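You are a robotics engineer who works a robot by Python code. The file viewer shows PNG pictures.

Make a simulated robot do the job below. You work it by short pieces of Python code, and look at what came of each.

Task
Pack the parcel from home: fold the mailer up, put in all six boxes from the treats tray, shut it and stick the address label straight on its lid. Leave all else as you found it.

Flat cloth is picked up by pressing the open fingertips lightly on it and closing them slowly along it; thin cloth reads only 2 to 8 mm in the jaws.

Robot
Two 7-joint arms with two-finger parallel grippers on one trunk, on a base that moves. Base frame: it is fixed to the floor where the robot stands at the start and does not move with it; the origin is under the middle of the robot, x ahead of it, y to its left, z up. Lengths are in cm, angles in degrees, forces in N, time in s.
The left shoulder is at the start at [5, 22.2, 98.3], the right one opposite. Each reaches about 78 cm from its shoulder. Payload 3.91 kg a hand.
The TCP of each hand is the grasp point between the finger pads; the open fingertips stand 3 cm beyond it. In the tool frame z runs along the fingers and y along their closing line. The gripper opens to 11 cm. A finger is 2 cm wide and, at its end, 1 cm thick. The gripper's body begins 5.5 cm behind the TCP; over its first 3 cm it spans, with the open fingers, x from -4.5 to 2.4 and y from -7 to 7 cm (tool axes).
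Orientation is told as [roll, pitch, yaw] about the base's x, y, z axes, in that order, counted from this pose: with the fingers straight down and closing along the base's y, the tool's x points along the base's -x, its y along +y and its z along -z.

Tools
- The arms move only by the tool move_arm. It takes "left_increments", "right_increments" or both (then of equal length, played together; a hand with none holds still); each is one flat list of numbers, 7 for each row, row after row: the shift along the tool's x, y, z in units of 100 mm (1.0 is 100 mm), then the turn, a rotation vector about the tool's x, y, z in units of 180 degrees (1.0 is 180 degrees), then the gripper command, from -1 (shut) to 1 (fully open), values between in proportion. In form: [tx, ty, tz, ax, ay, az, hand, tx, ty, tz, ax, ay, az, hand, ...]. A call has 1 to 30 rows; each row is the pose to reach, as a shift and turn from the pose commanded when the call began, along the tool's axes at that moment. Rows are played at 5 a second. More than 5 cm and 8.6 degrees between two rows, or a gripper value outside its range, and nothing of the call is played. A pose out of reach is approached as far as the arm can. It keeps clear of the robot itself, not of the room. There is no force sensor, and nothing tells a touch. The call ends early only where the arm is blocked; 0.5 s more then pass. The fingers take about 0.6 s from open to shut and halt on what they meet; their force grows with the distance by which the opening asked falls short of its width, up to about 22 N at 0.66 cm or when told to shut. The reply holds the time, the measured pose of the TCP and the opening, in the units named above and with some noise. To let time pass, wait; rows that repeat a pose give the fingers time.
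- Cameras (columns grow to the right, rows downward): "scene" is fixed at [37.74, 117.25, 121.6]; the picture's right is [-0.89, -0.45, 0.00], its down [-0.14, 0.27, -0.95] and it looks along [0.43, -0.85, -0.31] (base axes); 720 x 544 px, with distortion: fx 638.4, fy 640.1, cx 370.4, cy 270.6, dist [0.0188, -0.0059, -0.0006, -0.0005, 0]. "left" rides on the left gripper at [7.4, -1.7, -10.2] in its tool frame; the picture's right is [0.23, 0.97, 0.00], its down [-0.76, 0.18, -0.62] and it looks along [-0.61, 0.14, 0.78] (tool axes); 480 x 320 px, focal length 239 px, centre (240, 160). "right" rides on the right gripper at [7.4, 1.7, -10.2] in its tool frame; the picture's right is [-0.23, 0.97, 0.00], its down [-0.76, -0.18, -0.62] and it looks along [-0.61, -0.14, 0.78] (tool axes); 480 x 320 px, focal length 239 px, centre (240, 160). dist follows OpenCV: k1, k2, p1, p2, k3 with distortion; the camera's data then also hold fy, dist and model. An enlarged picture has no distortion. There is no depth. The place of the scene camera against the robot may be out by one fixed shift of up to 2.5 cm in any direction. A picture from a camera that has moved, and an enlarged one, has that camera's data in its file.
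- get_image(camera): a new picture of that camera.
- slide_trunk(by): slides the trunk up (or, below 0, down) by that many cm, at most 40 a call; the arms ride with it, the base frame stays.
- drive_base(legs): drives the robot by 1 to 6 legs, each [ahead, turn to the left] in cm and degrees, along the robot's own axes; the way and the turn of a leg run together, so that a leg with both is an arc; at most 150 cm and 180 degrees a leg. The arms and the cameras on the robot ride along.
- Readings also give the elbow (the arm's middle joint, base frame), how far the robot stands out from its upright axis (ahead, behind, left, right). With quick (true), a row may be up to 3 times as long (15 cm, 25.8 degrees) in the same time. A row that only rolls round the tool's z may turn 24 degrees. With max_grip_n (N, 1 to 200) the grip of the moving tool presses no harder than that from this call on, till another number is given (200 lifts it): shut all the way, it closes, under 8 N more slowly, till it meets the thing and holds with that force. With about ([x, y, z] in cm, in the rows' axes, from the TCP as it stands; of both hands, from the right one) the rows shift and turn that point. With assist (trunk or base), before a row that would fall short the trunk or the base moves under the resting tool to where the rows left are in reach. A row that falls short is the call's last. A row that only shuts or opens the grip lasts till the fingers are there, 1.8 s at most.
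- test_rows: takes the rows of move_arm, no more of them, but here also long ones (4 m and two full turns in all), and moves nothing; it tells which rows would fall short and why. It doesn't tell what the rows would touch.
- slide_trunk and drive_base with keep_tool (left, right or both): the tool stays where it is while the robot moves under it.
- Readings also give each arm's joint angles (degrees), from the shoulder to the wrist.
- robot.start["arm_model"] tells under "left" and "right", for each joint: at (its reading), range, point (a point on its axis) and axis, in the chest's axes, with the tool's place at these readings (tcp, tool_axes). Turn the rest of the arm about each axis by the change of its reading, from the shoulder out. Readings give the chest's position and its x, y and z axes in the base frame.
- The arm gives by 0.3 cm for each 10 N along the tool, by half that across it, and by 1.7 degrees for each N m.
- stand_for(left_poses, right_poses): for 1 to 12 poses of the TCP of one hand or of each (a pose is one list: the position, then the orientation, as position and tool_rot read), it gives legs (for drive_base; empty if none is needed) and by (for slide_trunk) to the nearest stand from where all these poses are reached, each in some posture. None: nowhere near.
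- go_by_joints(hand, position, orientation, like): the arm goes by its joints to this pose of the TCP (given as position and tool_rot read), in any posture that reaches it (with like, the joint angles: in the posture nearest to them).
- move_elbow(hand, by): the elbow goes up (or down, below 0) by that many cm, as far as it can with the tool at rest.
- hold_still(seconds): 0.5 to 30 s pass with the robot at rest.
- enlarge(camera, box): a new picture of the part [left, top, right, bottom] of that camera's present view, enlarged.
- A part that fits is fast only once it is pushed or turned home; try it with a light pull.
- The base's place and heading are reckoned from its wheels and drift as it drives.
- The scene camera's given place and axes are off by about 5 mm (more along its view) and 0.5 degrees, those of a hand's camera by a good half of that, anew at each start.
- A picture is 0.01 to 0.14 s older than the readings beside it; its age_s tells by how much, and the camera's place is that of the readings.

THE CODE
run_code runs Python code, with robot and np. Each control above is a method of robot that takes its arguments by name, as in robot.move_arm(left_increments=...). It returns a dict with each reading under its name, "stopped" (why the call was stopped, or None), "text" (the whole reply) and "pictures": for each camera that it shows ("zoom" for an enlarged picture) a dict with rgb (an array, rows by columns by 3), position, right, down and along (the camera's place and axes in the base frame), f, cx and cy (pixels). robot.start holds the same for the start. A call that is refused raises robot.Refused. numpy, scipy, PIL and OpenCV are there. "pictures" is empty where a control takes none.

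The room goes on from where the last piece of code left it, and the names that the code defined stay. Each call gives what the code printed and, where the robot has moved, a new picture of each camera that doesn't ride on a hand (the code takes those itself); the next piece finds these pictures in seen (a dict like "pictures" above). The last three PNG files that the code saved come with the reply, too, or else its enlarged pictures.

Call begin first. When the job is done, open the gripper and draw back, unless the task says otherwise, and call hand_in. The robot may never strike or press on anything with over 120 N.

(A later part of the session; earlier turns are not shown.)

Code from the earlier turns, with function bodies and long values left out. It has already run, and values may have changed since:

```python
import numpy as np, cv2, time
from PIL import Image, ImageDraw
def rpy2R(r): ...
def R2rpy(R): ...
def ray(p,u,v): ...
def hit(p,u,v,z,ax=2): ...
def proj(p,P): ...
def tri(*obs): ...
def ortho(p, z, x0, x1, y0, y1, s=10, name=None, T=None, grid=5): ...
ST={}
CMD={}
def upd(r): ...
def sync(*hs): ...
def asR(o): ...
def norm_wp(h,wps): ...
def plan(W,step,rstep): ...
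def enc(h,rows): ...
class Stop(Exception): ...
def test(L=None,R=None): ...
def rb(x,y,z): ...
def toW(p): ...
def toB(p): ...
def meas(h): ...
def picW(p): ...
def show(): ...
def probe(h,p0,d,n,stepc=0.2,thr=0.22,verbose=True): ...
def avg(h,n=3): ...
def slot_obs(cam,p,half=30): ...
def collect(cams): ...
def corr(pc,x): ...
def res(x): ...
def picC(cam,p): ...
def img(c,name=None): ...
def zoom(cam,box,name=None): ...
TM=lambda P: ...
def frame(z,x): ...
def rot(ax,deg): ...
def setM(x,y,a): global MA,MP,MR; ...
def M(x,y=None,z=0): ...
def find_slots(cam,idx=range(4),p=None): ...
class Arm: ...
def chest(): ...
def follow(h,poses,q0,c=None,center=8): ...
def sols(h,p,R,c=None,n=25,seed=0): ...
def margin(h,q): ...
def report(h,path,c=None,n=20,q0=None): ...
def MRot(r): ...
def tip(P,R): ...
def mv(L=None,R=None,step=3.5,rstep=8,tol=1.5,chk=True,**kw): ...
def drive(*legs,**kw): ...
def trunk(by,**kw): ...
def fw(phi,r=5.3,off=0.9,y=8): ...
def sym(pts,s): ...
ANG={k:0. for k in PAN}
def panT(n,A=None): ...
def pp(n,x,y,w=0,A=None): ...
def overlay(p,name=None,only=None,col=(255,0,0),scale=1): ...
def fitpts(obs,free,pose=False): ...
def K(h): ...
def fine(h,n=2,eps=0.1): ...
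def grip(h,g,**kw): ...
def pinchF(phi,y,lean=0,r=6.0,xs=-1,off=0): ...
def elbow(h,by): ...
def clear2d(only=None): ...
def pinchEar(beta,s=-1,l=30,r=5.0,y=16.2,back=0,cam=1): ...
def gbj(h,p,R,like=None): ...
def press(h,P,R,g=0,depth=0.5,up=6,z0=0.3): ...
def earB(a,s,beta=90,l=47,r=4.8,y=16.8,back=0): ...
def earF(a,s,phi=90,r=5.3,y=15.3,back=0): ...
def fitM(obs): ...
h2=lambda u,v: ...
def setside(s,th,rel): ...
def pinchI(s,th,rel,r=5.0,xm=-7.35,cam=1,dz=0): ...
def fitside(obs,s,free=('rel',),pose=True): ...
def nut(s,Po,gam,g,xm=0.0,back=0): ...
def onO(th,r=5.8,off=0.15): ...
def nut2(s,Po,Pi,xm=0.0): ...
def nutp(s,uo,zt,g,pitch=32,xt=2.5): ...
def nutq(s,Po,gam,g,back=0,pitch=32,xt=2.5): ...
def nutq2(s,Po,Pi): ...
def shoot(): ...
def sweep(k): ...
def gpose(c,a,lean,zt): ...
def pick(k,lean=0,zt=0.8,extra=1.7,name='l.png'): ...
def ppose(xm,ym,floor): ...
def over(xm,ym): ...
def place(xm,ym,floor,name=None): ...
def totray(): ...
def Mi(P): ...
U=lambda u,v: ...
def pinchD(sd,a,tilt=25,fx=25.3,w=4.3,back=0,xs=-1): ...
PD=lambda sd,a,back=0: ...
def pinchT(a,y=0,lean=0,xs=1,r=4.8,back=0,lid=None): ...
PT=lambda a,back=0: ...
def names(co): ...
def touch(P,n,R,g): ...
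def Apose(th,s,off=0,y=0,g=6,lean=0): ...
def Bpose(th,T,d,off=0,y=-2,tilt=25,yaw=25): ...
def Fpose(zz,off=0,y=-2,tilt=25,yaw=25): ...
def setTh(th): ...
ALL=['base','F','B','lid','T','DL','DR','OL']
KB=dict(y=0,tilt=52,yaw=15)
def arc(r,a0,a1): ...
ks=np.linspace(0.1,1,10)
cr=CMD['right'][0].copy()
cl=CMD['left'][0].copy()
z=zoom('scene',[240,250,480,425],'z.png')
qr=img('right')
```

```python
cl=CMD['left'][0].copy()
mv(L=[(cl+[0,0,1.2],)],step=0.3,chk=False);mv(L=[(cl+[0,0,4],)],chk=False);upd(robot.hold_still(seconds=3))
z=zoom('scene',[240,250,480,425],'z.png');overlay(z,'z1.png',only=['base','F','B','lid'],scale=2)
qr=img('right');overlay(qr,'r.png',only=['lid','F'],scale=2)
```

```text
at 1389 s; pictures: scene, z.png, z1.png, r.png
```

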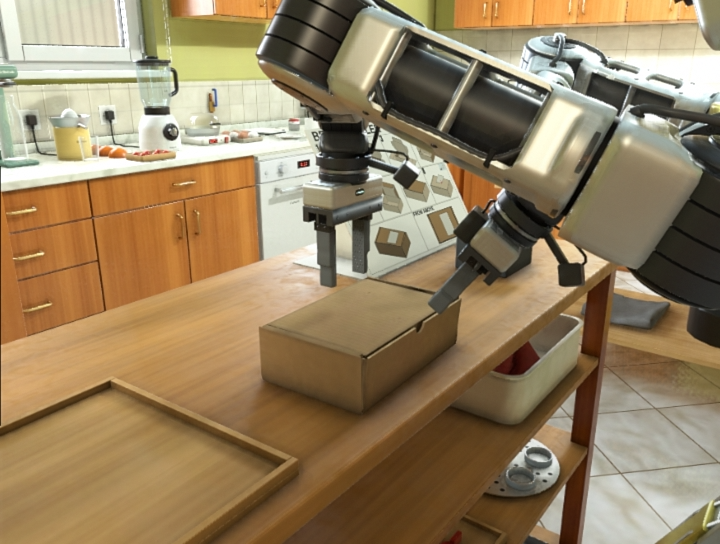

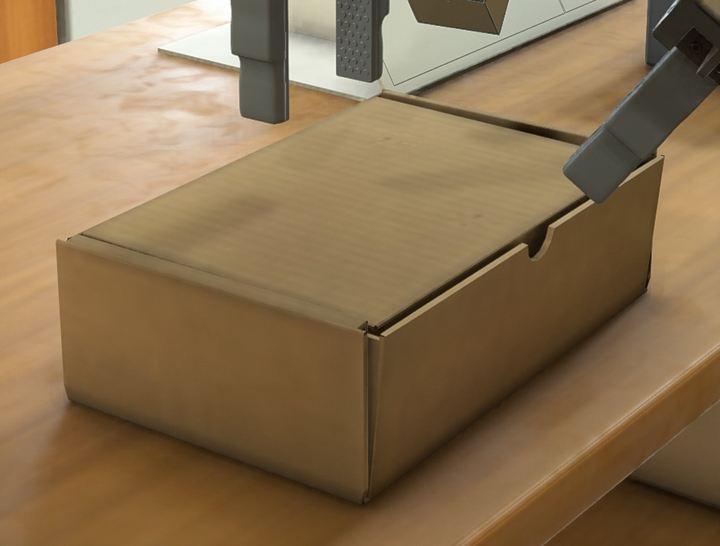

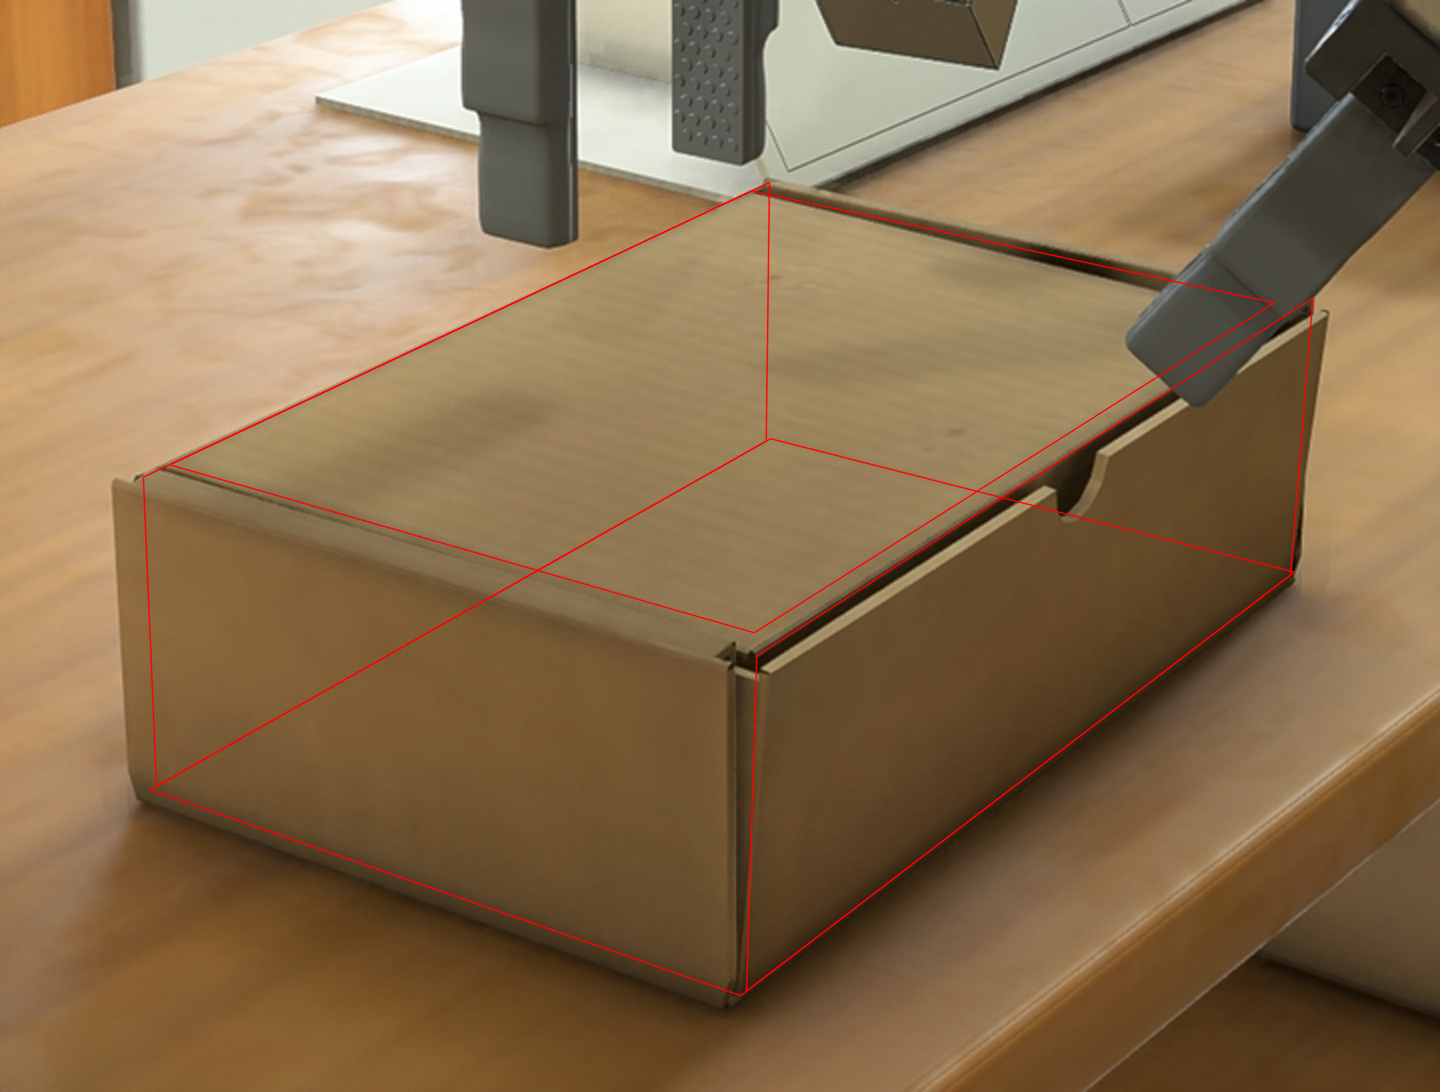

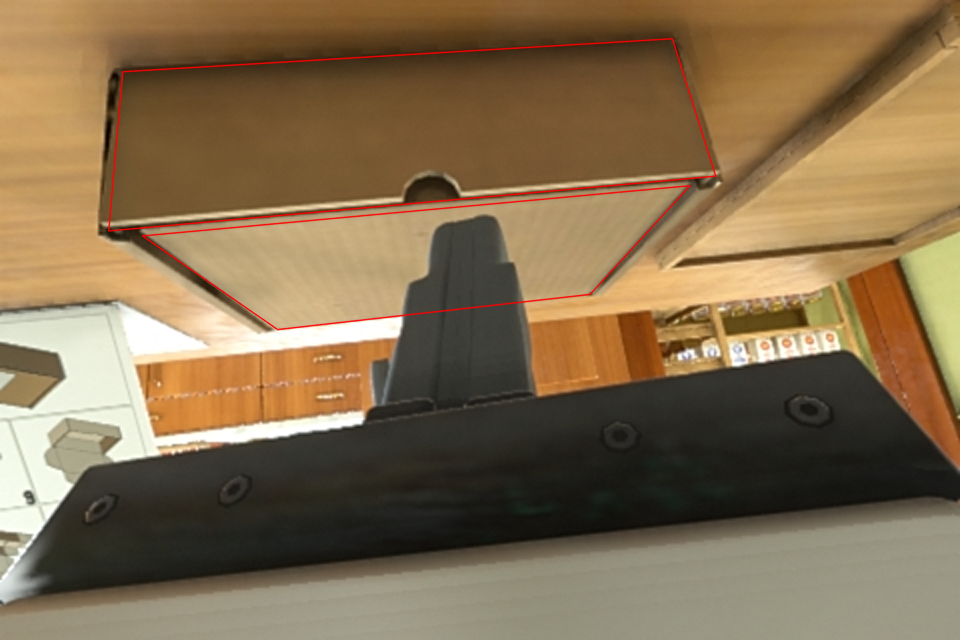

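```python
ANG['F']=84.5;ANG['B']=90
RA=MRot([0,0,0])
mv(L=[(M(9.6,0,14),RA,6),(M(9.6,0,7.3),)]);fine('left',1)
mv(L=[(M(8.75,0,7.3),)],step=0.4);fine('left',1)
pf,Rf,_=Fpose(5.0,1.0,**KB)
mv(R=[(pf+[-0.5,0,3],Rf),(pf,)]);fine('right',1)
mv(R=[Fpose(5.0,0,**KB)],step=0.4)
ANG['F']=90;mv(R=[Fpose(5.0,-0.25,**KB)],step=0.15);show()
z=zoom('scene',[240,250,480,425],'z.png');overlay(z,'z1.png',only=['base','F','B','lid'],scale=2)
overlay(img('left'),'l.png',only=['lid','F','B'],scale=2)
```

```text
left pos [21.69  6.37  7.29] rot [ 0.2 -0.1  2.5] open 6.05 err [ 0.1  -0.1  -0.01] J [102.3, 7.9, -118.3, 63.0, -66.4, 73.0, -129.0] elb [ 2.08 25.87 34.15]
right pos [2.65 5.84 6.86] rot [  0.1 -37.3  17.4] open 0.01 err [-0.06 -0.01  0.02] J [101.2, 5.7, -112.3, 124.5, -130.5, 76.9, -68.0] elb [  1.91 -21.89  33.42]
t 1396.7 chest [-32.35   1.35  28.59] stopped None
at 1397 s; pictures: scene, z.png, z1.png, l.png
```

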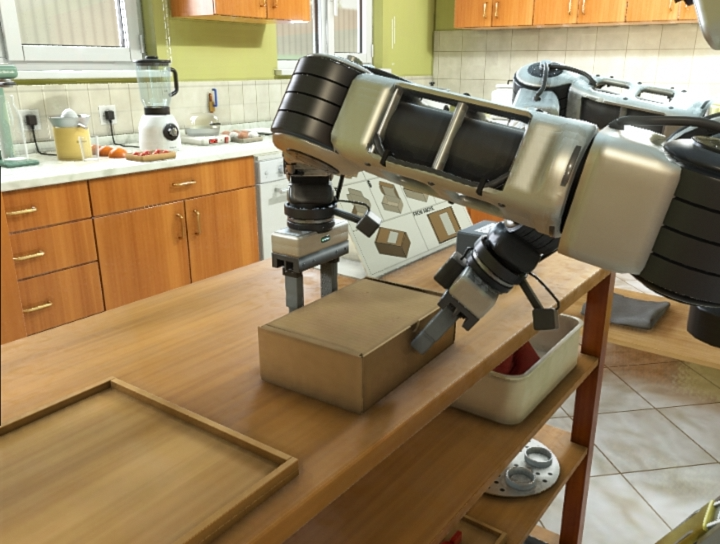

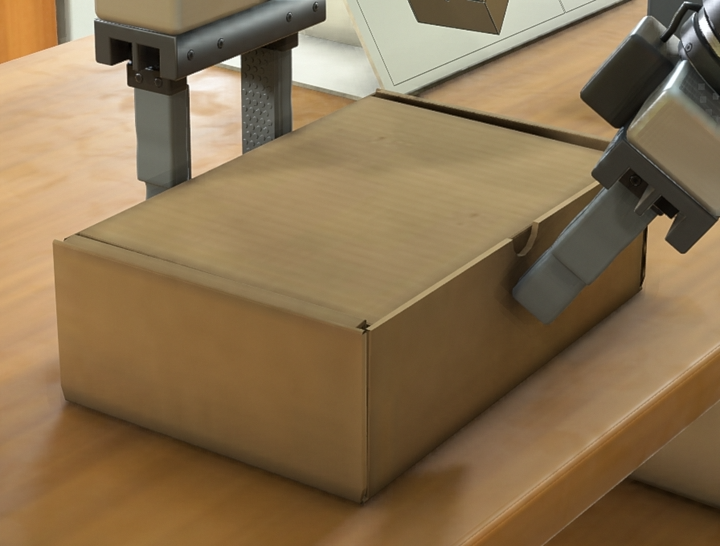

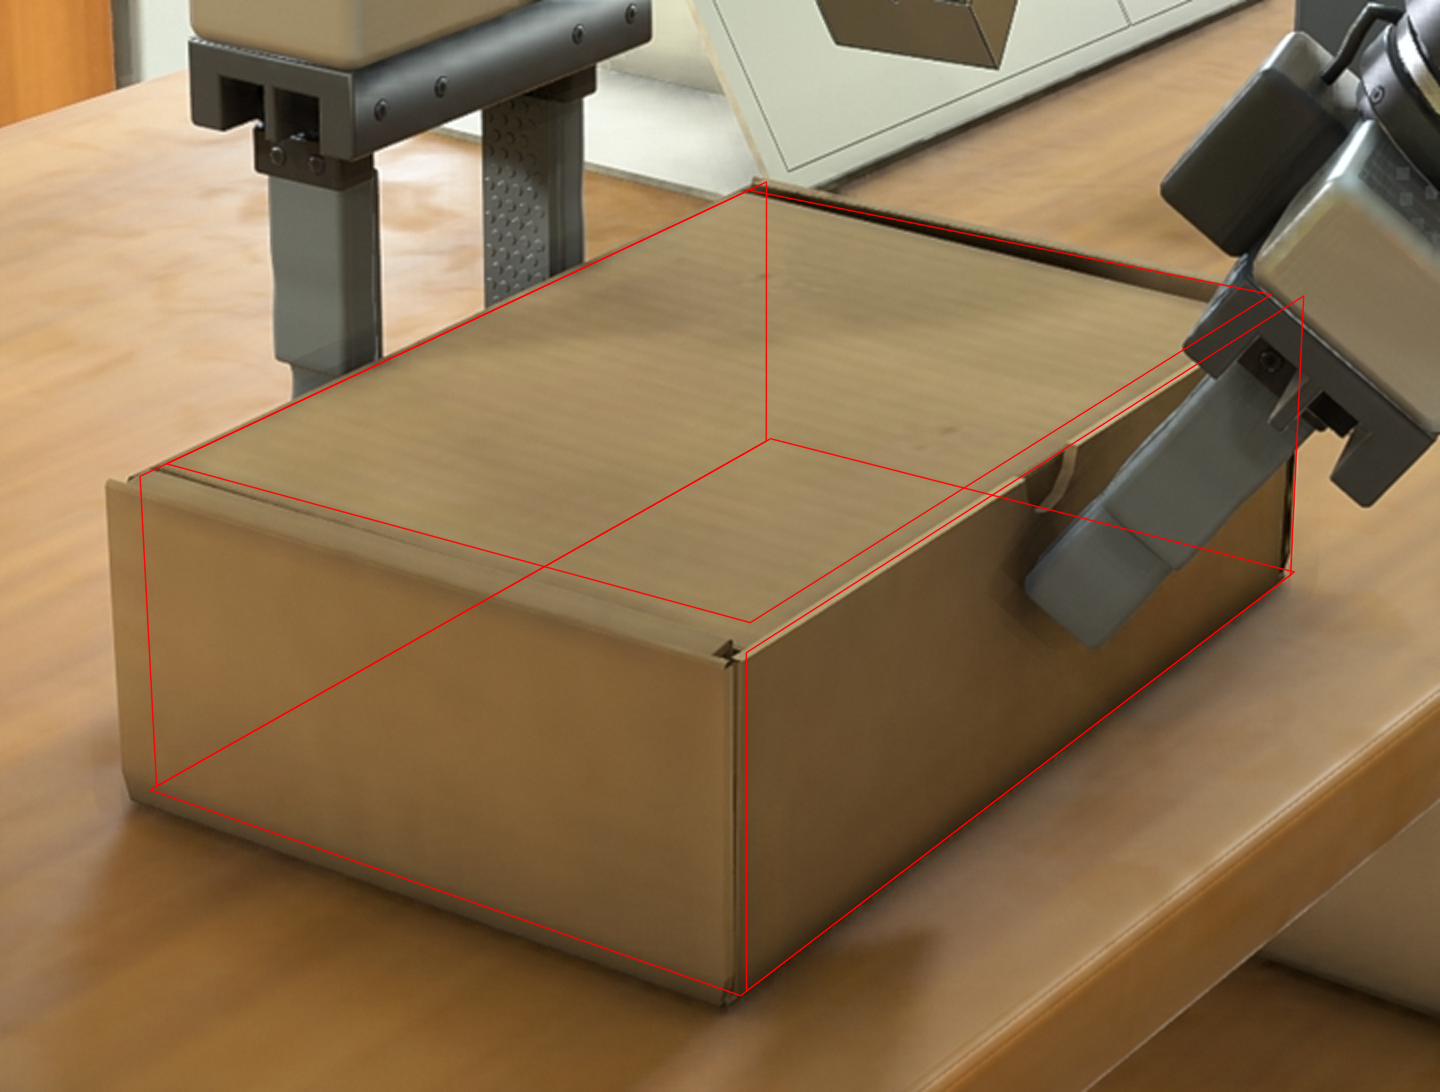

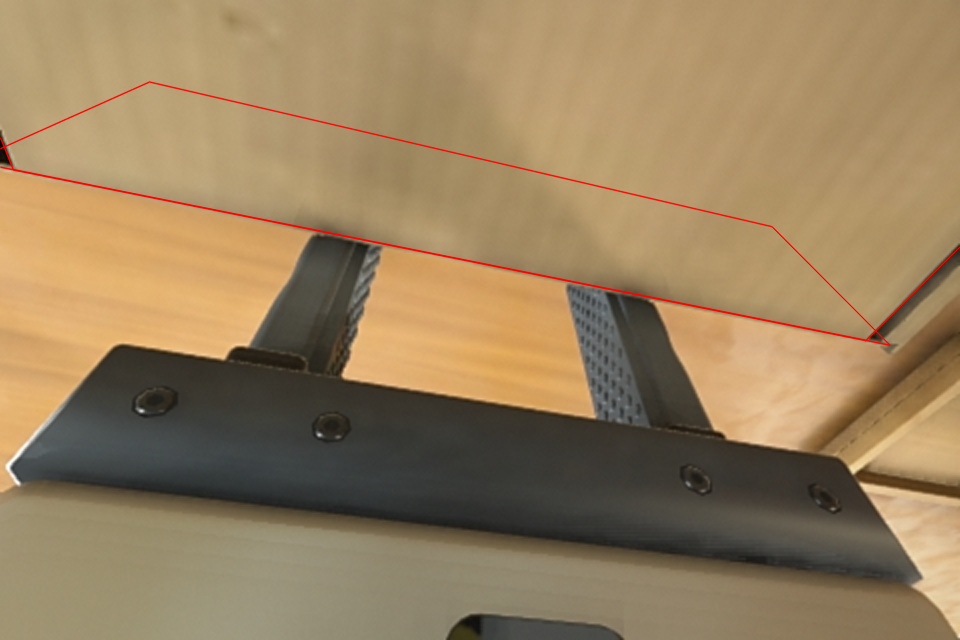

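```python
upd(robot.hold_still(seconds=15))
cr=CMD['right'][0].copy()
mv(R=[(cr+[-1.5,0,0],)],step=0.4);mv(L=[(M(9.8,0,7.5),)],step=0.6)
mv(L=[(M(9.8,0,16),),(M(0,8,26),)],R=[(cr+[-2,0,6],),([3,-6,22],[0,-10,0])])
upd(robot.hold_still(seconds=2))
z=zoom('scene',[240,250,480,425],'z.png');ql=img('left','l.png')
mv(R=[([15,-30,24],[0,0,0],3),([17,-43,21],)]);fine('right',1)
r1=img('right');Image.fromarray(cv2.resize(r1['rgb'],None,fx=2,fy=2,interpolation=cv2.INTER_CUBIC)).save('r.png')
```

```text
at 1421 s; pictures: scene, z.png, l.png, r.png
```

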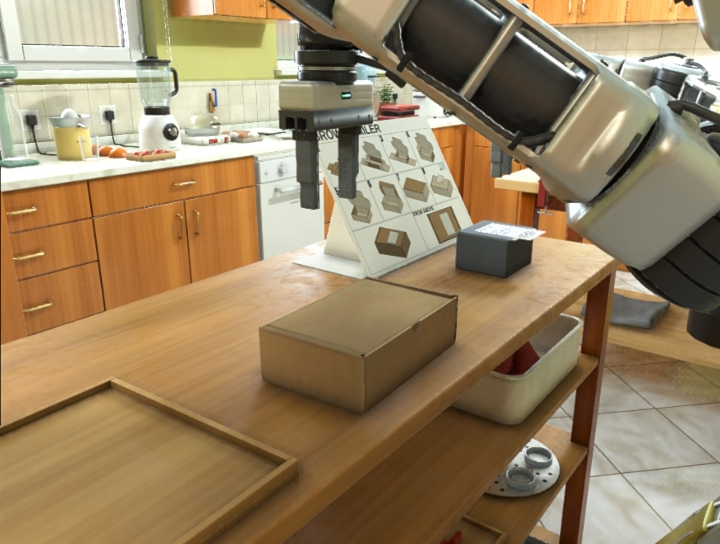

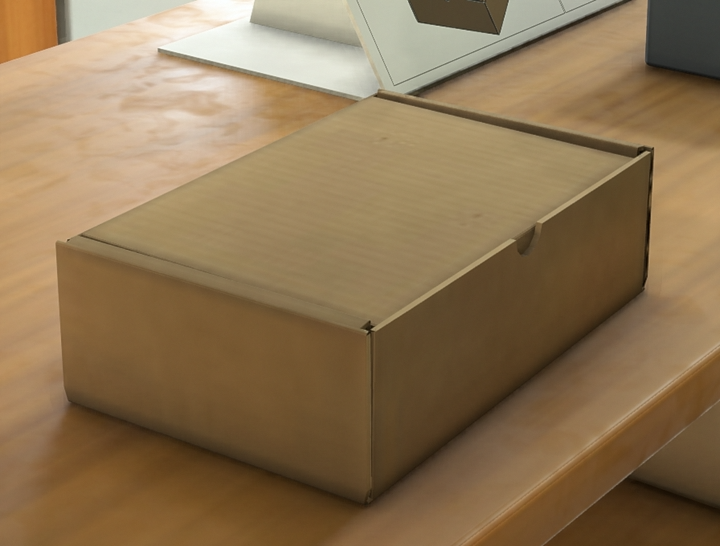

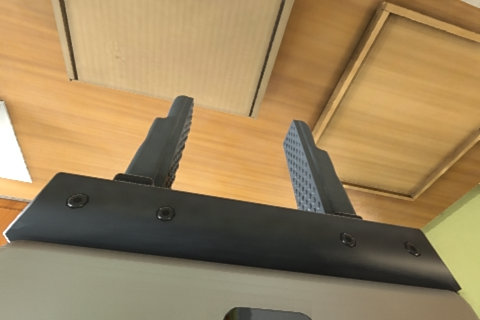

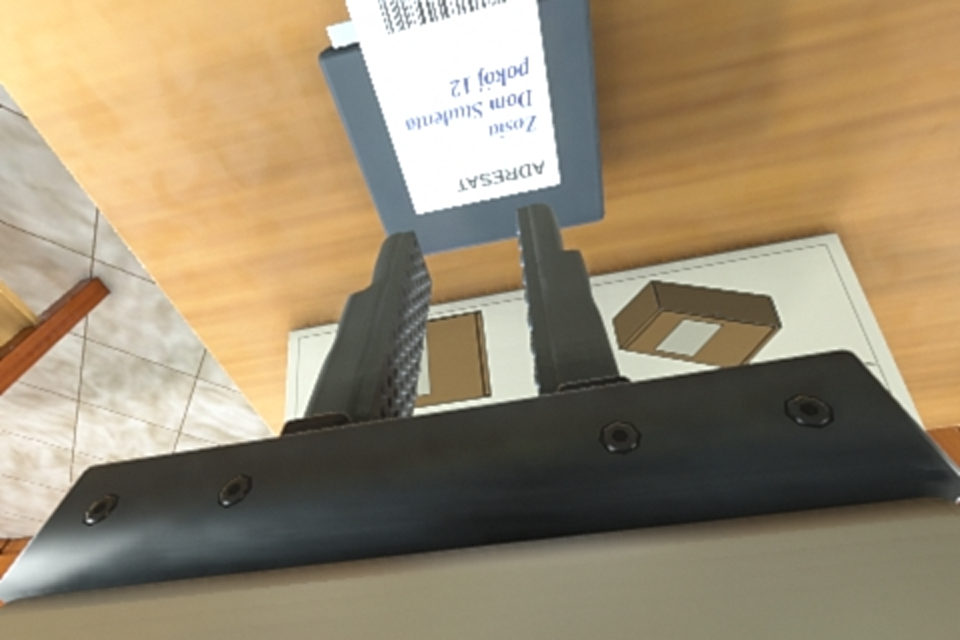

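```python
mv(R=[([10,-43,22],)]);fine('right',1)
r2=img('right');Image.fromarray(cv2.resize(r2['rgb'],None,fx=2,fy=2,interpolation=cv2.INTER_CUBIC)).save('r.png')
zl=zoom('scene',[450,205,550,280],'zl.png')
zc=zoom('scene',[410,198,470,250],'card.png')
```

```text
at 1423 s; pictures: scene, r.png, zl.png, card.png
```

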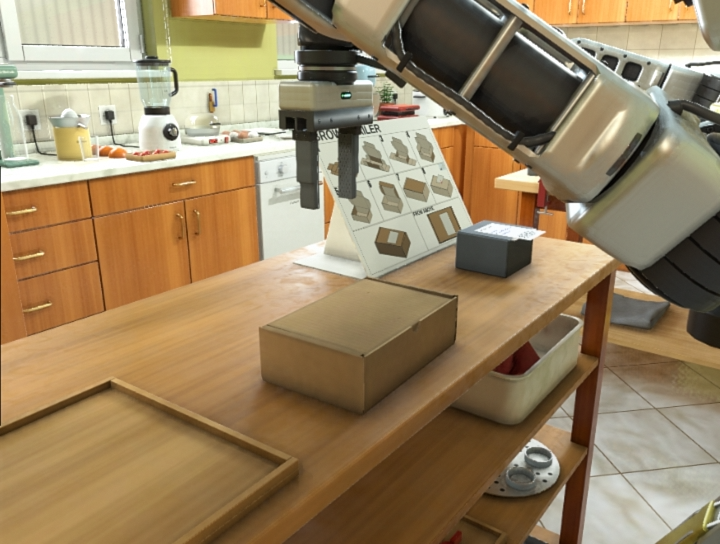

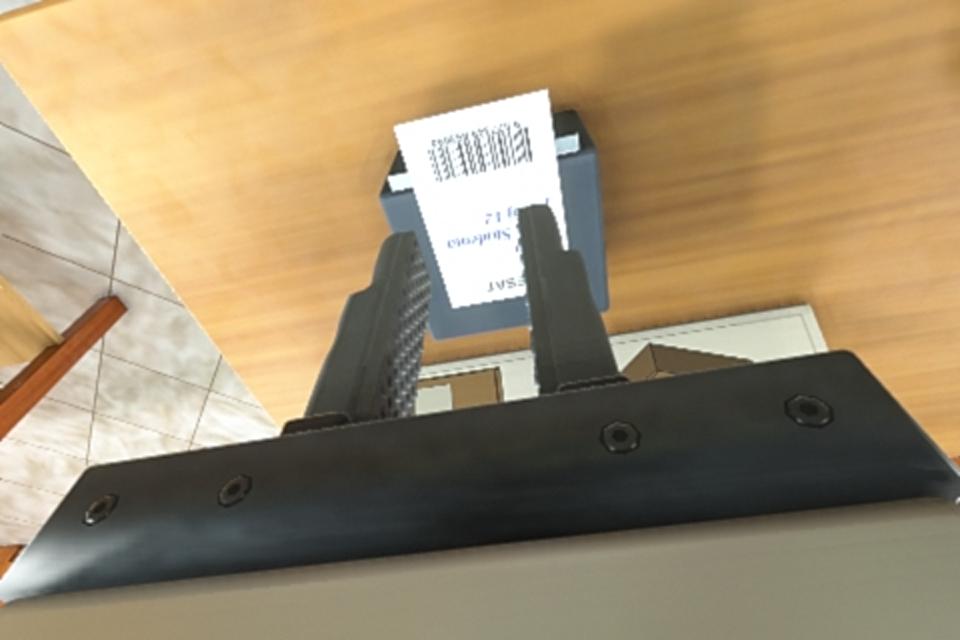

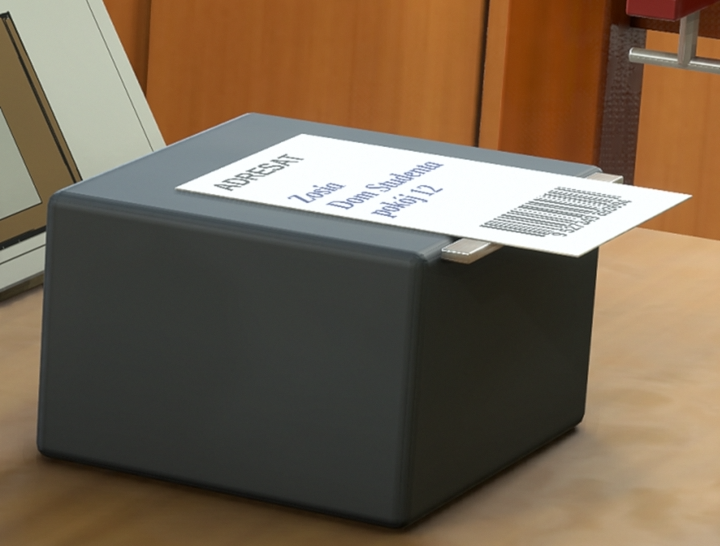

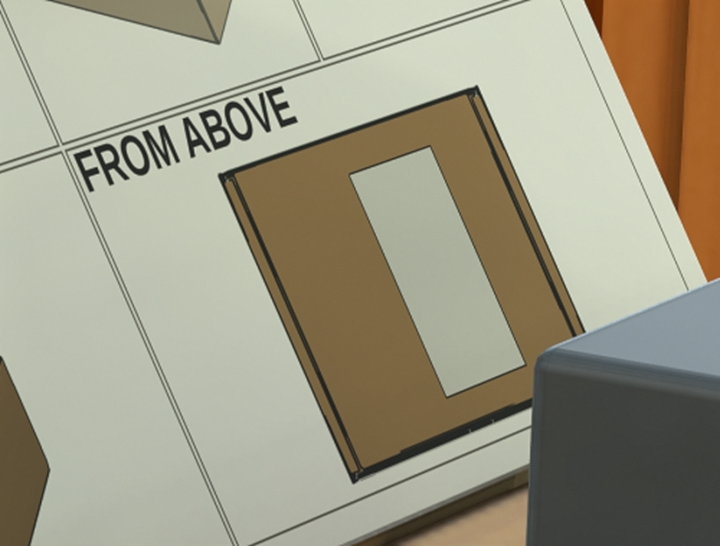

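```python
def tri2(*ob):
    A=np.zeros((3,3));b=np.zeros(3)
    for p_,uv in ob:
        o_,d_=ray(p_,*uv);d_=d_/np.linalg.norm(d_);P_=np.eye(3)-np.outer(d_,d_);A+=P_;b+=P_@o_
    X=np.linalg.solve(A,b);return X,[np.round(np.linalg.norm(np.cross(X-ray(p_,*uv)[0],ray(p_,*uv)[1]/np.linalg.norm(ray(p_,*uv)[1]))),2) for p_,uv in ob]
LB={'BL':tri2((zl,(176,188)),(r1,U(560,184))),'BR':tri2((zl,(302,134)),(r1,U(416,214)),(r2,U(452,308))),'FR':tri2((zl,(692,196)),(r2,U(394,125))),'FL':tri2((zl,(578,257)),(r2,U(548,89)))}
for k,v in LB.items():print(k,v[0].round(2),v[1])
print('lip L',tri2((zl,(468,255)),(r2,U(577,134))),'lip R',tri2((zl,(622,176)),(r2,U(388,177))))
print('BR hand only',tri2((r1,U(416,214)),(r2,U(452,308))))
l1=np.cross([478,86,1],[584,333,1]);l2=np.cross([353,483,1],[532,410,1]);X=np.cross(l1,l2).astype(float);X=X[:2]/X[2]
H=cv2.getPerspectiveTransform(np.float32([(219,175),(478,86),X,(353,483)]),np.float32([(7.7,11.95),(7.7,-11.95),(-7.7,-11.95),(-7.7,11.95)]))
print(cv2.perspectiveTransform(np.float32([[(349,175),(430,146),(526,365),(447,397)]]),H))
```

```text
BL [ 20.33 -39.39   7.43] [np.float64(0.09), np.float64(0.09)]
BR [ 20.32 -47.15   7.39] [np.float64(0.15), np.float64(0.15), np.float64(0.01)]
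FR [  8.85 -46.92   7.42] [np.float64(0.13), np.float64(0.13)]
FL [  8.91 -39.25   7.4 ] [np.float64(0.08), np.float64(0.08)]
lip L (array([ 11.36, -38.12,   7.29]), [np.float64(0.11), np.float64(0.11)]) lip R (array([ 11.32, -48.17,   7.34]), [np.float64(0.12), np.float64(0.12)])
BR hand only (array([ 19.92, -47.02,   7.96]), [np.float64(0.01), np.float64(0.01)])
[[[ 5.73  1.78]
  [ 5.75 -5.8 ]
  [-5.6  -5.94]
  [-5.62  1.62]]]
at 1423 s; pictures: none, as the robot has not moved
```

```python
LF=np.array([8.88,-43.1,7.4]);LA=-0.9   # middle of the label's free edge, heading
def Lpose(E,head,tilt=0,psi=20,xs=1,depth=None,back=0):
    # E: middle of the free edge; tilt: far end down
    Rl=rot('z',head)@rot('y',tilt);s,c_=np.sin(np.radians(psi)),np.cos(np.radians(psi))
    if depth is None:depth=2.0-abs(s)
    zt=Rl@[c_,s,0];R=frame(zt,xs*Rl@[s,-c_,0])
    return np.array(E)+Rl@[depth,0,0]-(3+back)*zt,R
c0=chest()[0]
for cx in (-32.4,-38,-44):
  for psi in (0,20,35,50):
    kw=dict(psi=psi)
    path=[Lpose(LF,LA,back=5,**kw),Lpose(LF,LA,**kw),Lpose(LF+[-2,0,5],LA,**kw),Lpose([7,-25,14],0,5,**kw),Lpose([7,-10,14],0,8,**kw),Lpose(M(-5.6,-2.1,12),MA,8,**kw),Lpose(M(-5.6,-2.1,8.7),MA,8,**kw),Lpose(M(-9,-2.1,8.7),MA,8,**kw)]
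    print(cx,psi);report('right',path,c=[cx,1.3,c0[2]],n=10)
```

```text
-32.4 0
-32.4 20
-32.4 35
  right q0 [  6.  20.  65.  86. -84.  99.  17.] q1 [ -27.  -12.  -23.  136. -153.   41.   50.] el [-24. -33.   1.] [-39. -14.   2.] mar 0 err 
  right q0 [   7.   19.   65.   86.   94. -100. -163.] q1 [ -20.    3.  -30.  136.   13.  -35. -105.] el [-23. -32.   1.] [-36. -21.  -0.] mar 0 err 
  right q0 [-10.  29.  52.  86. -65.  82.  12.] q1 [ -27.  -11.  -23.  136. -153.   41.   51.] el [-31. -37.   3.] [-39. -14.   2.] mar 0 err 
  right q0 [  -3.   24.   57.   86.  106.  -89. -165.] q1 [ -20.    3.  -30.  136.   13.  -35. -104.] el [-28. -35.   2.] [-36. -21.  -0.] mar 0 err 
-32.4 50
  right q0 [  6.  36.  50.  65. -71. 104.   8.] q1 [ -13.    9.  -22.  132. -132.   42.   58.] el [-24. -40.   5.] [-32. -25.  -1.] mar 8 err 
  right q0 [   9.   34.   53.   65.  105. -107. -171.] q1 [ -12.   12.  -24.  132.   47.  -39. -119.] el [-23. -39.   5.] [-32. -26.  -1.] mar 1 err 
  right q0 [ -3.  43.  39.  65. -55.  94.   3.] q1 [ -11.   14.  -25.  132. -134.   38.   63.] el [-27. -42.   8.] [-31. -27.  -1.] mar 8 err 
-38 0
  right q0 [  16.  -13.   68.  115.   64.  -74. -161.] q1 [  0.  -3. -53. 118. -61. -61. -41.] el [-24. -16.   0.] [-32. -18.  -1.] mar 5 err 
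  right q0 [ -24.   20.   34.  115.   86.  -23. -144.] q1 [  0.  -3. -53. 118. -61. -61. -41.] el [-43. -32.   3.] [-32. -18.  -1.] mar 5 err 
-38 20
  right q0 [  18.    5.   70.   98.   75.  -93. -162.] q1 [-11.  -3. -36. 127. -22. -38. -77.] el [-23. -25.   0.] [-37. -18.  -1.] mar 5 err 
  right q0 [  -6.   18.   49.   98.   99.  -65. -161.] q1 [-10.  -3. -36. 127. -23. -38. -76.] el [-34. -32.   1.] [-37. -18.  -1.] mar 5 err 
-38 35
  right q0 [ 18.  19.  63.  79. -95. 100.  14.] q1 [ -13.  -10.  -20.  127. -154.   43.   58.] el [-24. -32.   2.] [-38. -15.  -0.] mar 7 err 
  right q0 [  17.   20.   62.   79.   86.  -99. -166.] q1 [  -8.    3.  -27.  127.   17.  -37. -101.] el [-24. -33.   2.] [-35. -22.  -1.] mar 6 err 
  right q0 [ -4.  35.  41.  79. -64.  75.   9.] q1 [ -13.   -9.  -20.  127. -154.   42.   59.] el [-33. -39.   5.] [-38. -15.  -1.] mar 5 err 
  right q0 [   4.   27.   50.   79.  103.  -85. -167.] q1 [  -7.    3.  -28.  127.   16.  -37. -100.] el [-30. -36.   3.] [-35. -22.  -1.] mar 5 err 
-38 50
  right q0 [ 21.  36.  48.  55. -83. 105.   5.] q1 [  -2.    9.  -21.  123. -128.   42.   59.] el [-23. -39.   7.] [-32. -25.  -1.] mar 10 err 
  right q0 [  9.  48.  25.  55. -53.  90.  -1.] q1 [   3.   20.  -29.  123. -132.   33.   72.] el [-28. -44.  10.] [-30. -30.   0.] mar 19 err 
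-44 0
  right q0 [  16.   -8.   58.  107.   61.  -63. -159.] q1 [ 11.  -3. -49. 109. -53. -60. -39.] el [-30. -18.   0.] [-32. -18.  -0.] mar 10 err 
  right q0 [-24.  51.  12. 107. -69.  -8.  30.] q1 [ 27.   8. -64. 109. -45. -75. -26.] el [-45. -44.  11.] [-25. -23.   2.] mar 16 err 
  right q0 [ -15.   29.   23.  107.   75.  -15. -130.] q1 [ 11.  -3. -49. 109. -53. -60. -39.] el [-44. -36.   3.] [-32. -18.  -0.] mar 10 err 
-44 20
  right q0 [  23.    7.   63.   89.   71.  -86. -165.] q1 [  1.  -3. -32. 117. -16. -38. -75.] el [-27. -26.   2.] [-37. -18.  -1.] mar 7 err 
  right q0 [   2.   22.   41.   89.   96.  -60. -162.] q1 [  2.  -2. -33. 117. -17. -38. -74.] el [-36. -34.   1.] [-37. -19.  -1.] mar 10 err 
-44 35
  right q0 [  32.   18.   65.   69. -110.  102.    8.] q1 [  -0.   -7.  -18.  117. -152.   42.   63.] el [-24. -32.   5.] [-37. -17.  -1.] mar 11 err 
  right q0 [  24.   22.   55.   69.   82.  -93. -170.] q1 [   4.    3.  -25.  117.   22.  -37. -101.] el [-27. -34.   4.] [-35. -22.  -1.] mar 2 err 
  right q0 [  5.  41.  27.  69. -59.  68.   5.] q1 [   0.   -5.  -20.  117. -153.   41.   66.] el [-35. -41.   7.] [-37. -18.  -1.] mar 7 err 
  right q0 [  14.   31.   41.   69.  101.  -81. -170.] q1 [  4.   4. -26. 117.  22. -37. -99.] el [-32. -37.   4.] [-35. -22.  -1.] mar 2 err 
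-44 50
  right q0 [  40.   35.   53.   36. -106.  107.   -4.] q1 [   8.    6.  -19.  111. -123.   44.   55.] el [-23. -39.  11.] [-33. -23.  -1.] mar 8 err 
  right q0 [ 29.  51.   1.  36. -47.  89.  -9.] q1 [  20.   27.  -40.  111. -129.   23.   81.] el [-28. -44.  13.] [-28. -33.   3.] mar 26 err
at 1423 s; pictures: none, as the robot has not moved
```

```python
mv(R=[([8,-42,28],)],L=[([10,24,30],)])
drive((-7,0));show()
c0=chest()[0];PSI=38
def LP(E,head,tilt=0,back=0):
    Rl=rot('z',head)@rot('y',tilt);return Lpose(np.array(E,float)+Rl@[0,0.6,0],head,tilt,PSI,back=back)
for dz in (0,-8,-15):
    path=[LP(LF+[-3,0,12],LA,back=5),LP(LF,LA,back=5),LP(LF,LA),LP(LF+[-2,0,5],LA),LP([7,-25,14],0,5),LP([7,-10,14],0,8),LP(M(-5.6,-2.1,12),MA,8),LP(M(-5.6,-2.1,8.7),MA,8),LP(M(-9,-2.1,8.7),MA,8)]
    print(dz);report('right',path,c=c0+[0,0,dz],n=14)
print(ST['trunk travel left (down, up)'])
```

```text
drive None [-39.33   1.34  28.5 ] [22.16, 51.76, -9.5]
left pos [ 2.48 23.48 30.25] rot [0.2 0.  2.7] open 6.04 err [0. 0. 0.] J [136.4, 44.2, -113.7, 95.5, -57.5, 98.0, -130.7] elb [-18.26  43.01  44.22]
right pos [  0.91 -42.15  28.26] rot [-0.3  0.1 -0.1] open 2.96 err [0. 0. 0.] J [122.4, 70.3, -95.9, 86.7, -80.3, 115.4, -161.9] elb [-24.34 -48.13  34.69]
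t 1425.2 chest [-39.33   1.34  28.5 ] stopped None
0
  right q0 [ 14.  31.  56.  91. -82.  95.  34.] q1 [  -8.   -6.  -20.  124. -150.   43.   61.] el [-27. -37.   5.] [-37. -17.  -1.] mar 12 err 
  right q0 [  19.   28.   58.   91.   94.  -99. -145.] q1 [  -4.    4.  -27.  124.   24.  -37. -103.] el [-25. -36.   5.] [-34. -22.  -1.] mar 4 err 
  right q0 [ -3.  42.  48.  91. -63.  77.  29.] q1 [  -8.   -5.  -21.  124. -150.   42.   62.] el [-34. -42.   7.] [-36. -18.  -1.] mar 10 err 
  right q0 [   3.   38.   51.   91.  109.  -83. -148.] q1 [  -3.    5.  -27.  124.   23.  -37. -103.] el [-32. -40.   6.] [-34. -22.  -1.] mar 3 err 
  right q0 [ 124.  111. -128.   91.   -8.   53.   -6.] q1 [  83.   32. -123.  124.  144.   60. -148.] el [-41. -49.  22.] [ -9. -35.  24.] mar 14 err 
-8
  right q0 [ 17.  40.  52.  94. -78.  90.  46.] q1 [   4.   -3.  -25.  133. -161.   56.   81.] el [-27. -41.   0.] [-30. -19.  -9.] mar 3 err 
  right q0 [  26.   35.   55.   94.   94.  -99. -133.] q1 [  9.   6. -30. 133.  16. -53. -86.] el [-23. -39.  -0.] [-28. -23.  -9.] mar 9 err 
  right q0 [   6.   47.   50.   94.  112.  -80. -137.] q1 [ 10.   8. -31. 133.  15. -52. -84.] el [-31. -44.   1.] [-28. -24.  -8.] mar 9 err 
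  right q0 [ 114.  109. -107.   94.  -12.   52.    7.] q1 [ 59.  40. -82. 133. -11. -50.  -9.] el [-41. -50.  17.] [-14. -39.   9.] mar 9 err 
-15
  right q0 [ 14.  55.  47.  93. -68.  80.  51.] q1 [  26.   10.  -33.  136. -164.   66.  109.] el [-29. -46.  -2.] [-20. -25. -12.] mar 0 err 
  right q0 [  35.   42.   50.   93.   94.  -99. -124.] q1 [ 28.  13. -35. 136.  16. -65. -67.] el [-21. -42.  -3.] [-19. -26. -12.] mar 8 err 
  right q0 [ 32.  44.  49.  93. -83.  96.  56.] q1 [  26.    9.  -33.  136. -164.   66.  109.] el [-22. -43.  -3.] [-20. -25. -12.] mar 0 err 
  right q0 [  12.   56.   47.   93.  114.  -78. -129.] q1 [ 31.  16. -38. 136.  15. -64. -62.] el [-30. -46.  -1.] [-18. -28. -11.] mar 8 err 
  right q0 [104. 106. -88.  93. -15.  53.  19.] q1 [  26.   10.  -33.  136. -164.   66.  109.] el [-41. -50.  12.] [-20. -25. -12.] mar 0 err 
  right q0 [ 142.  109. -114.   93.  -34.   58.   32.] q1 [  26.   10.  -34.  136. -164.   66.  109.] el [-39. -50.   7.] [-20. -25. -12.] mar 0 err 
[-36.6, 11.6]
at 1425 s; pictures: scene
```

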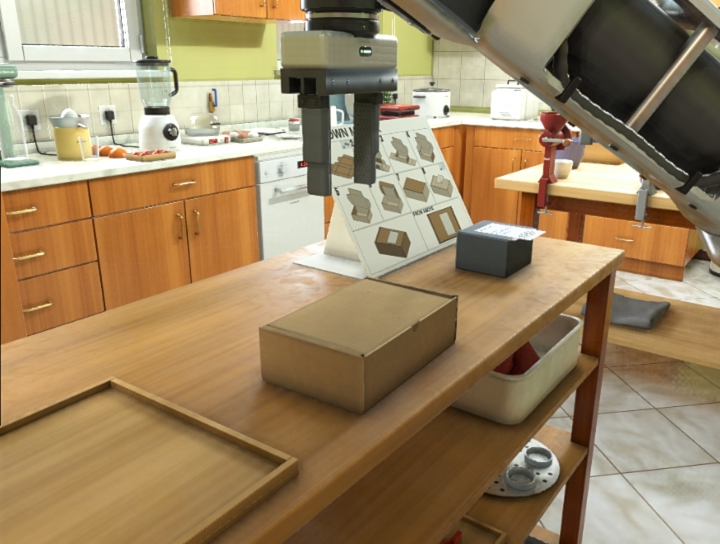

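```python
pq,Rq=LP(LF+[-2,0,16],LA,back=5)
gbj('right',pq,Rq,[10,35,55,92,-75,88,38]);show()
path=[LP(LF+[-1,0,8],LA,back=5),LP(LF,LA,back=5),LP(LF,LA),LP(LF+[-2,0,5],LA),LP([7,-25,14],0,5),LP([7,-10,14],0,8),LP(M(-5.6,-2.1,12),MA,8),LP(M(-5.6,-2.1,8.7),MA,8),LP(M(-9,-2.1,8.7),MA,8)]
print(test(R=path))
```

```text
right [-60.8, 71.7, 61.0, 91.6, -8.3, 51.6, -0.7] None
left pos [ 2.49 23.49 30.22] rot [0.2 0.  2.7] open 6.04 err [ 0.01  0.   -0.03] J [136.2, 44.4, -113.8, 95.9, -57.7, 97.6, -130.6] elb [-18.43  43.27  44.51]
right pos [  1.86 -47.3   23.48] rot [-90.   -0.1 127.1] open 2.96 err [0. 0. 0.] J [-60.8, 71.7, 61.0, 91.6, -8.3, 51.6, -0.7] elb [-40.94 -49.45  24.03]
t 1431.8 chest [-39.52   1.31  28.74] stopped None
every row is in reach
at 1432 s; pictures: scene
```

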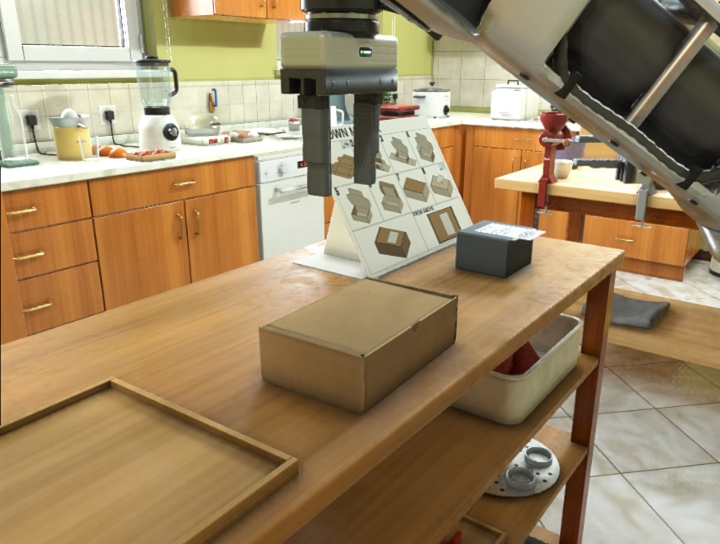

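```python
elbow('right',-12);show()
p1,R1=LP(LF,LA,back=4.5)
mv(R=[(p1+[-1,0,8],R1,2.4),(p1,)]);fine('right');show()
def labpts(E,head,tilt=0):
    Rl=rot('z',head)@rot('y',tilt);return np.array([np.array(E)+Rl@v for v in ([0,3.85,0],[11.45,3.85,0],[11.45,-3.85,0],[0,-3.85,0])])
def draw(pic,polys,name,scale=2):
    im=cv2.resize(np.ascontiguousarray(pic['rgb']),None,fx=scale,fy=scale,interpolation=cv2.INTER_CUBIC)
    for P_ in polys:cv2.polylines(im,[((proj(pic,P_)+.5)*scale*16-8).astype(np.int32)],True,(255,0,0),1,cv2.LINE_AA,4)
    Image.fromarray(im).save(name)
def fingers(h):
    p_,R_=meas(h);g=ST[h+'_opening']/2
    return [np.array([p_+R_@[a,s*b,3] for a,b in ((1,g),(1,g+1),(-1,g+1),(-1,g))]) for s in(1,-1)]
r3=img('right');draw(r3,[labpts(LF,LA)],'r.png')
zl=zoom('scene',[470,195,590,285]);draw(zl,[labpts(LF,LA)]+fingers('right'),'zl.png')
```

```text
right [-14.5, 55.5, 45.3, 91.7, -48.5, 64.4, 27.1] [-36.93 -46.21  12.55] []
left pos [ 2.48 23.48 30.23] rot [0.2 0.  2.7] open 6.04 err [ 0.    0.   -0.02] J [136.5, 44.2, -113.6, 95.3, -57.4, 98.2, -130.7] elb [-18.33  43.06  44.53]
right pos [  1.81 -47.45  23.36] rot [-89.9  -0.2 127.1] open 2.96 err [-0.06 -0.15 -0.12] J [-14.5, 55.5, 45.3, 91.7, -48.5, 64.4, 27.1] elb [-36.93 -46.21  12.55]
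t 1433.6 chest [-39.39   1.42  28.33] stopped None
left pos [ 2.49 23.48 30.22] rot [0.2 0.  2.7] open 6.04 err [ 0.01 -0.01 -0.03] J [136.5, 44.2, -113.6, 95.3, -57.4, 98.1, -130.7] elb [-18.33  43.06  44.53]
right pos [  4.25 -46.94   7.26] rot [-89.6   0.2 127.2] open 2.36 err [-0.05  0.11 -0.14] J [-6.0, 44.5, 28.6, 74.4, -49.9, 68.5, 2.5] elb [-34.94 -42.32   7.92]
t 1437.0 chest [-39.38   1.42  28.33] stopped None
at 1437 s; pictures: scene, r.png, zl.png
```

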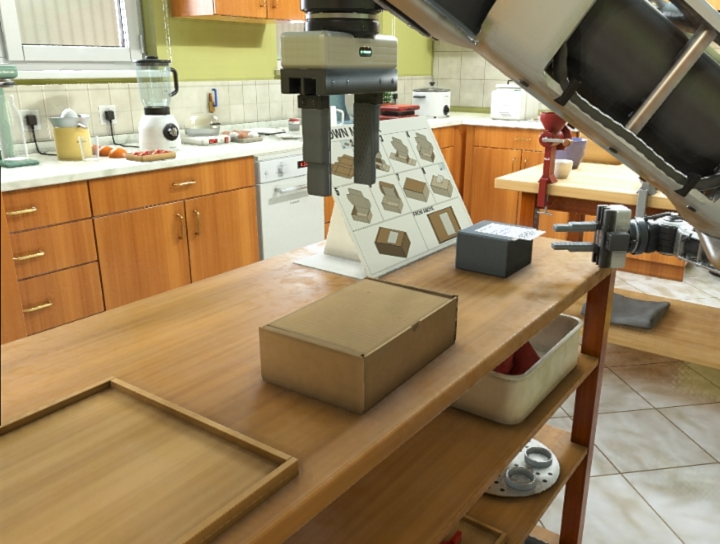

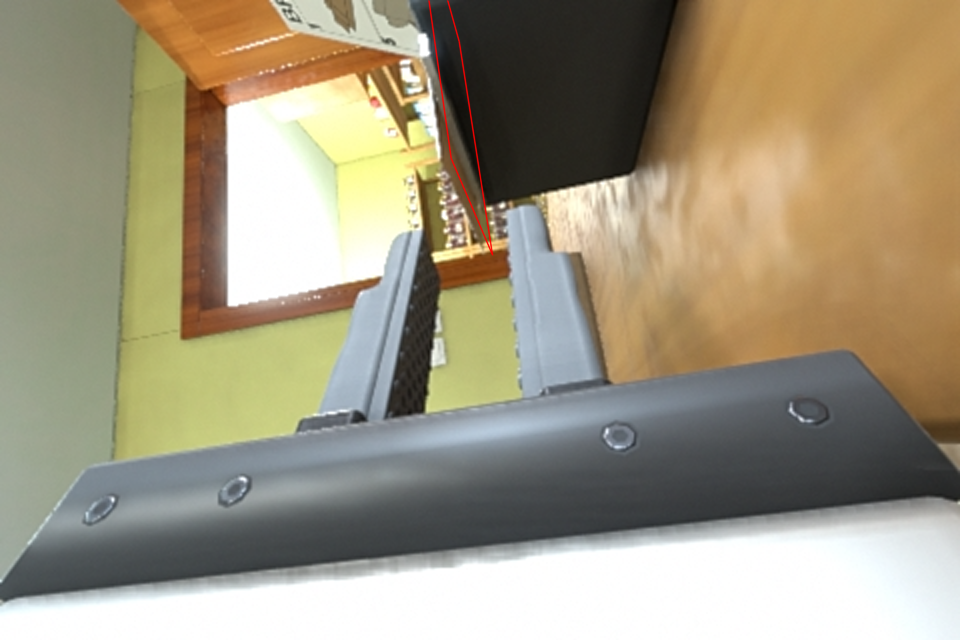

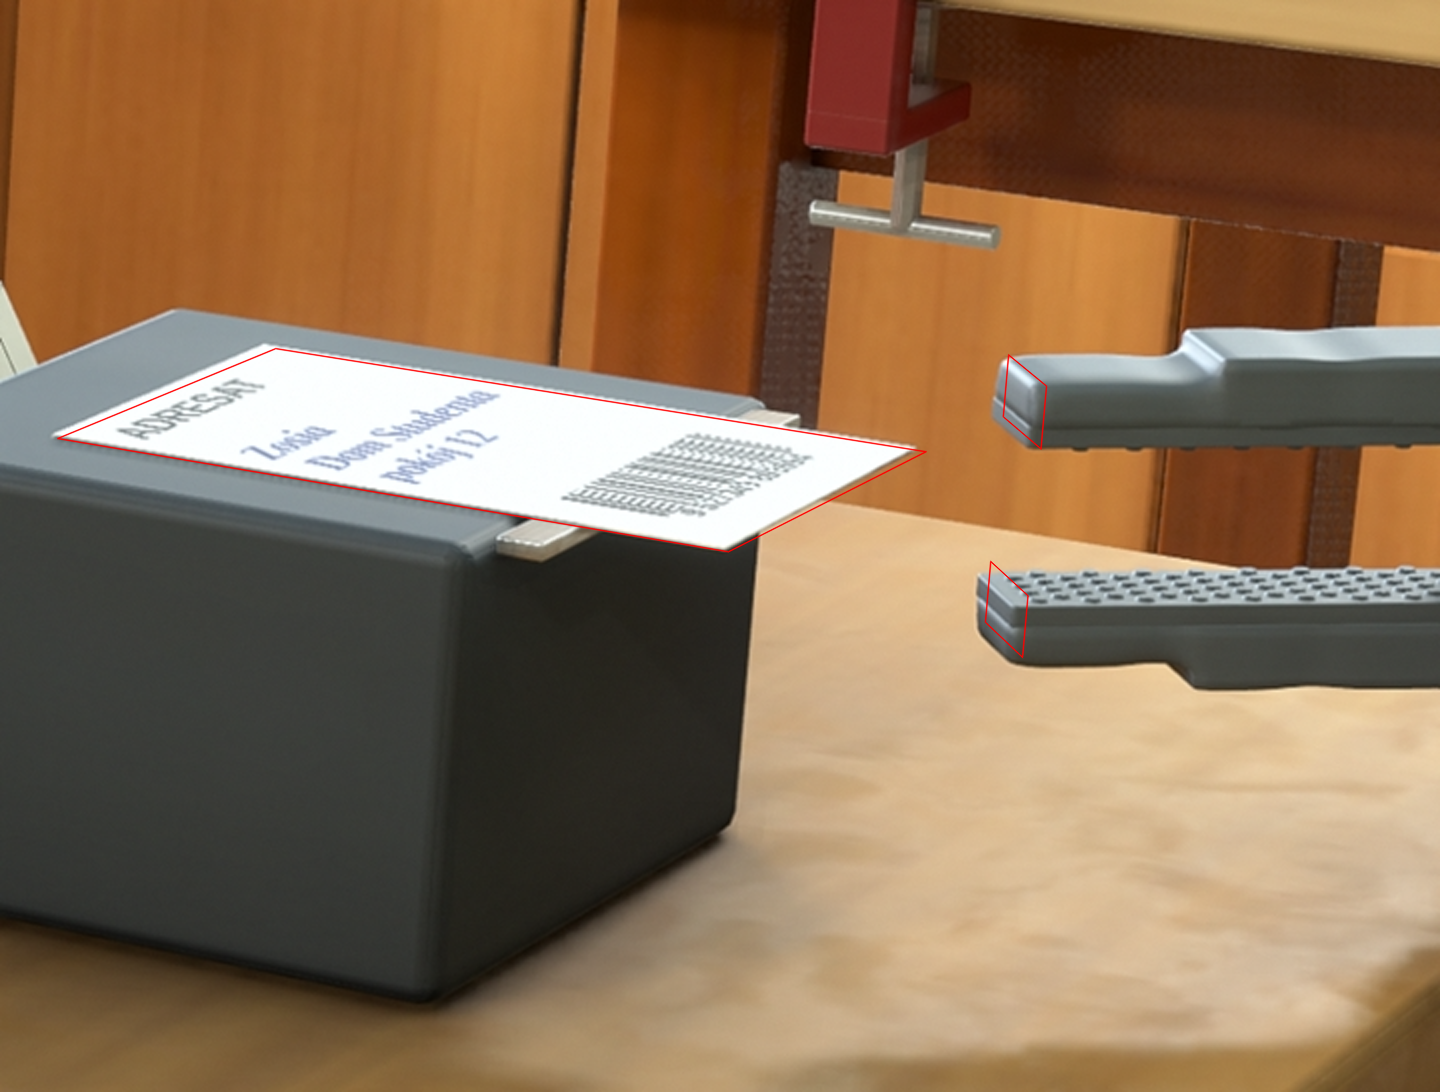

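```python
LF=np.array([8.88,-43.1,7.58])
mv(R=[LP(LF+[-0.1,0,0],LA,back=1.5)],step=1.5);fine('right',1)
mv(R=[LP(LF+[-0.1,0,0],LA)],step=0.7);print(fine('right'))
r3=img('right');draw(r3,[labpts(LF,LA)],'r.png')
zl=zoom('scene',[470,195,590,285]);draw(zl,[labpts(LF,LA)]+fingers('right'),'zl.png')
```

```text
[-0.01  0.12 -0.04]
at 1441 s; pictures: scene, r.png, zl.png
```

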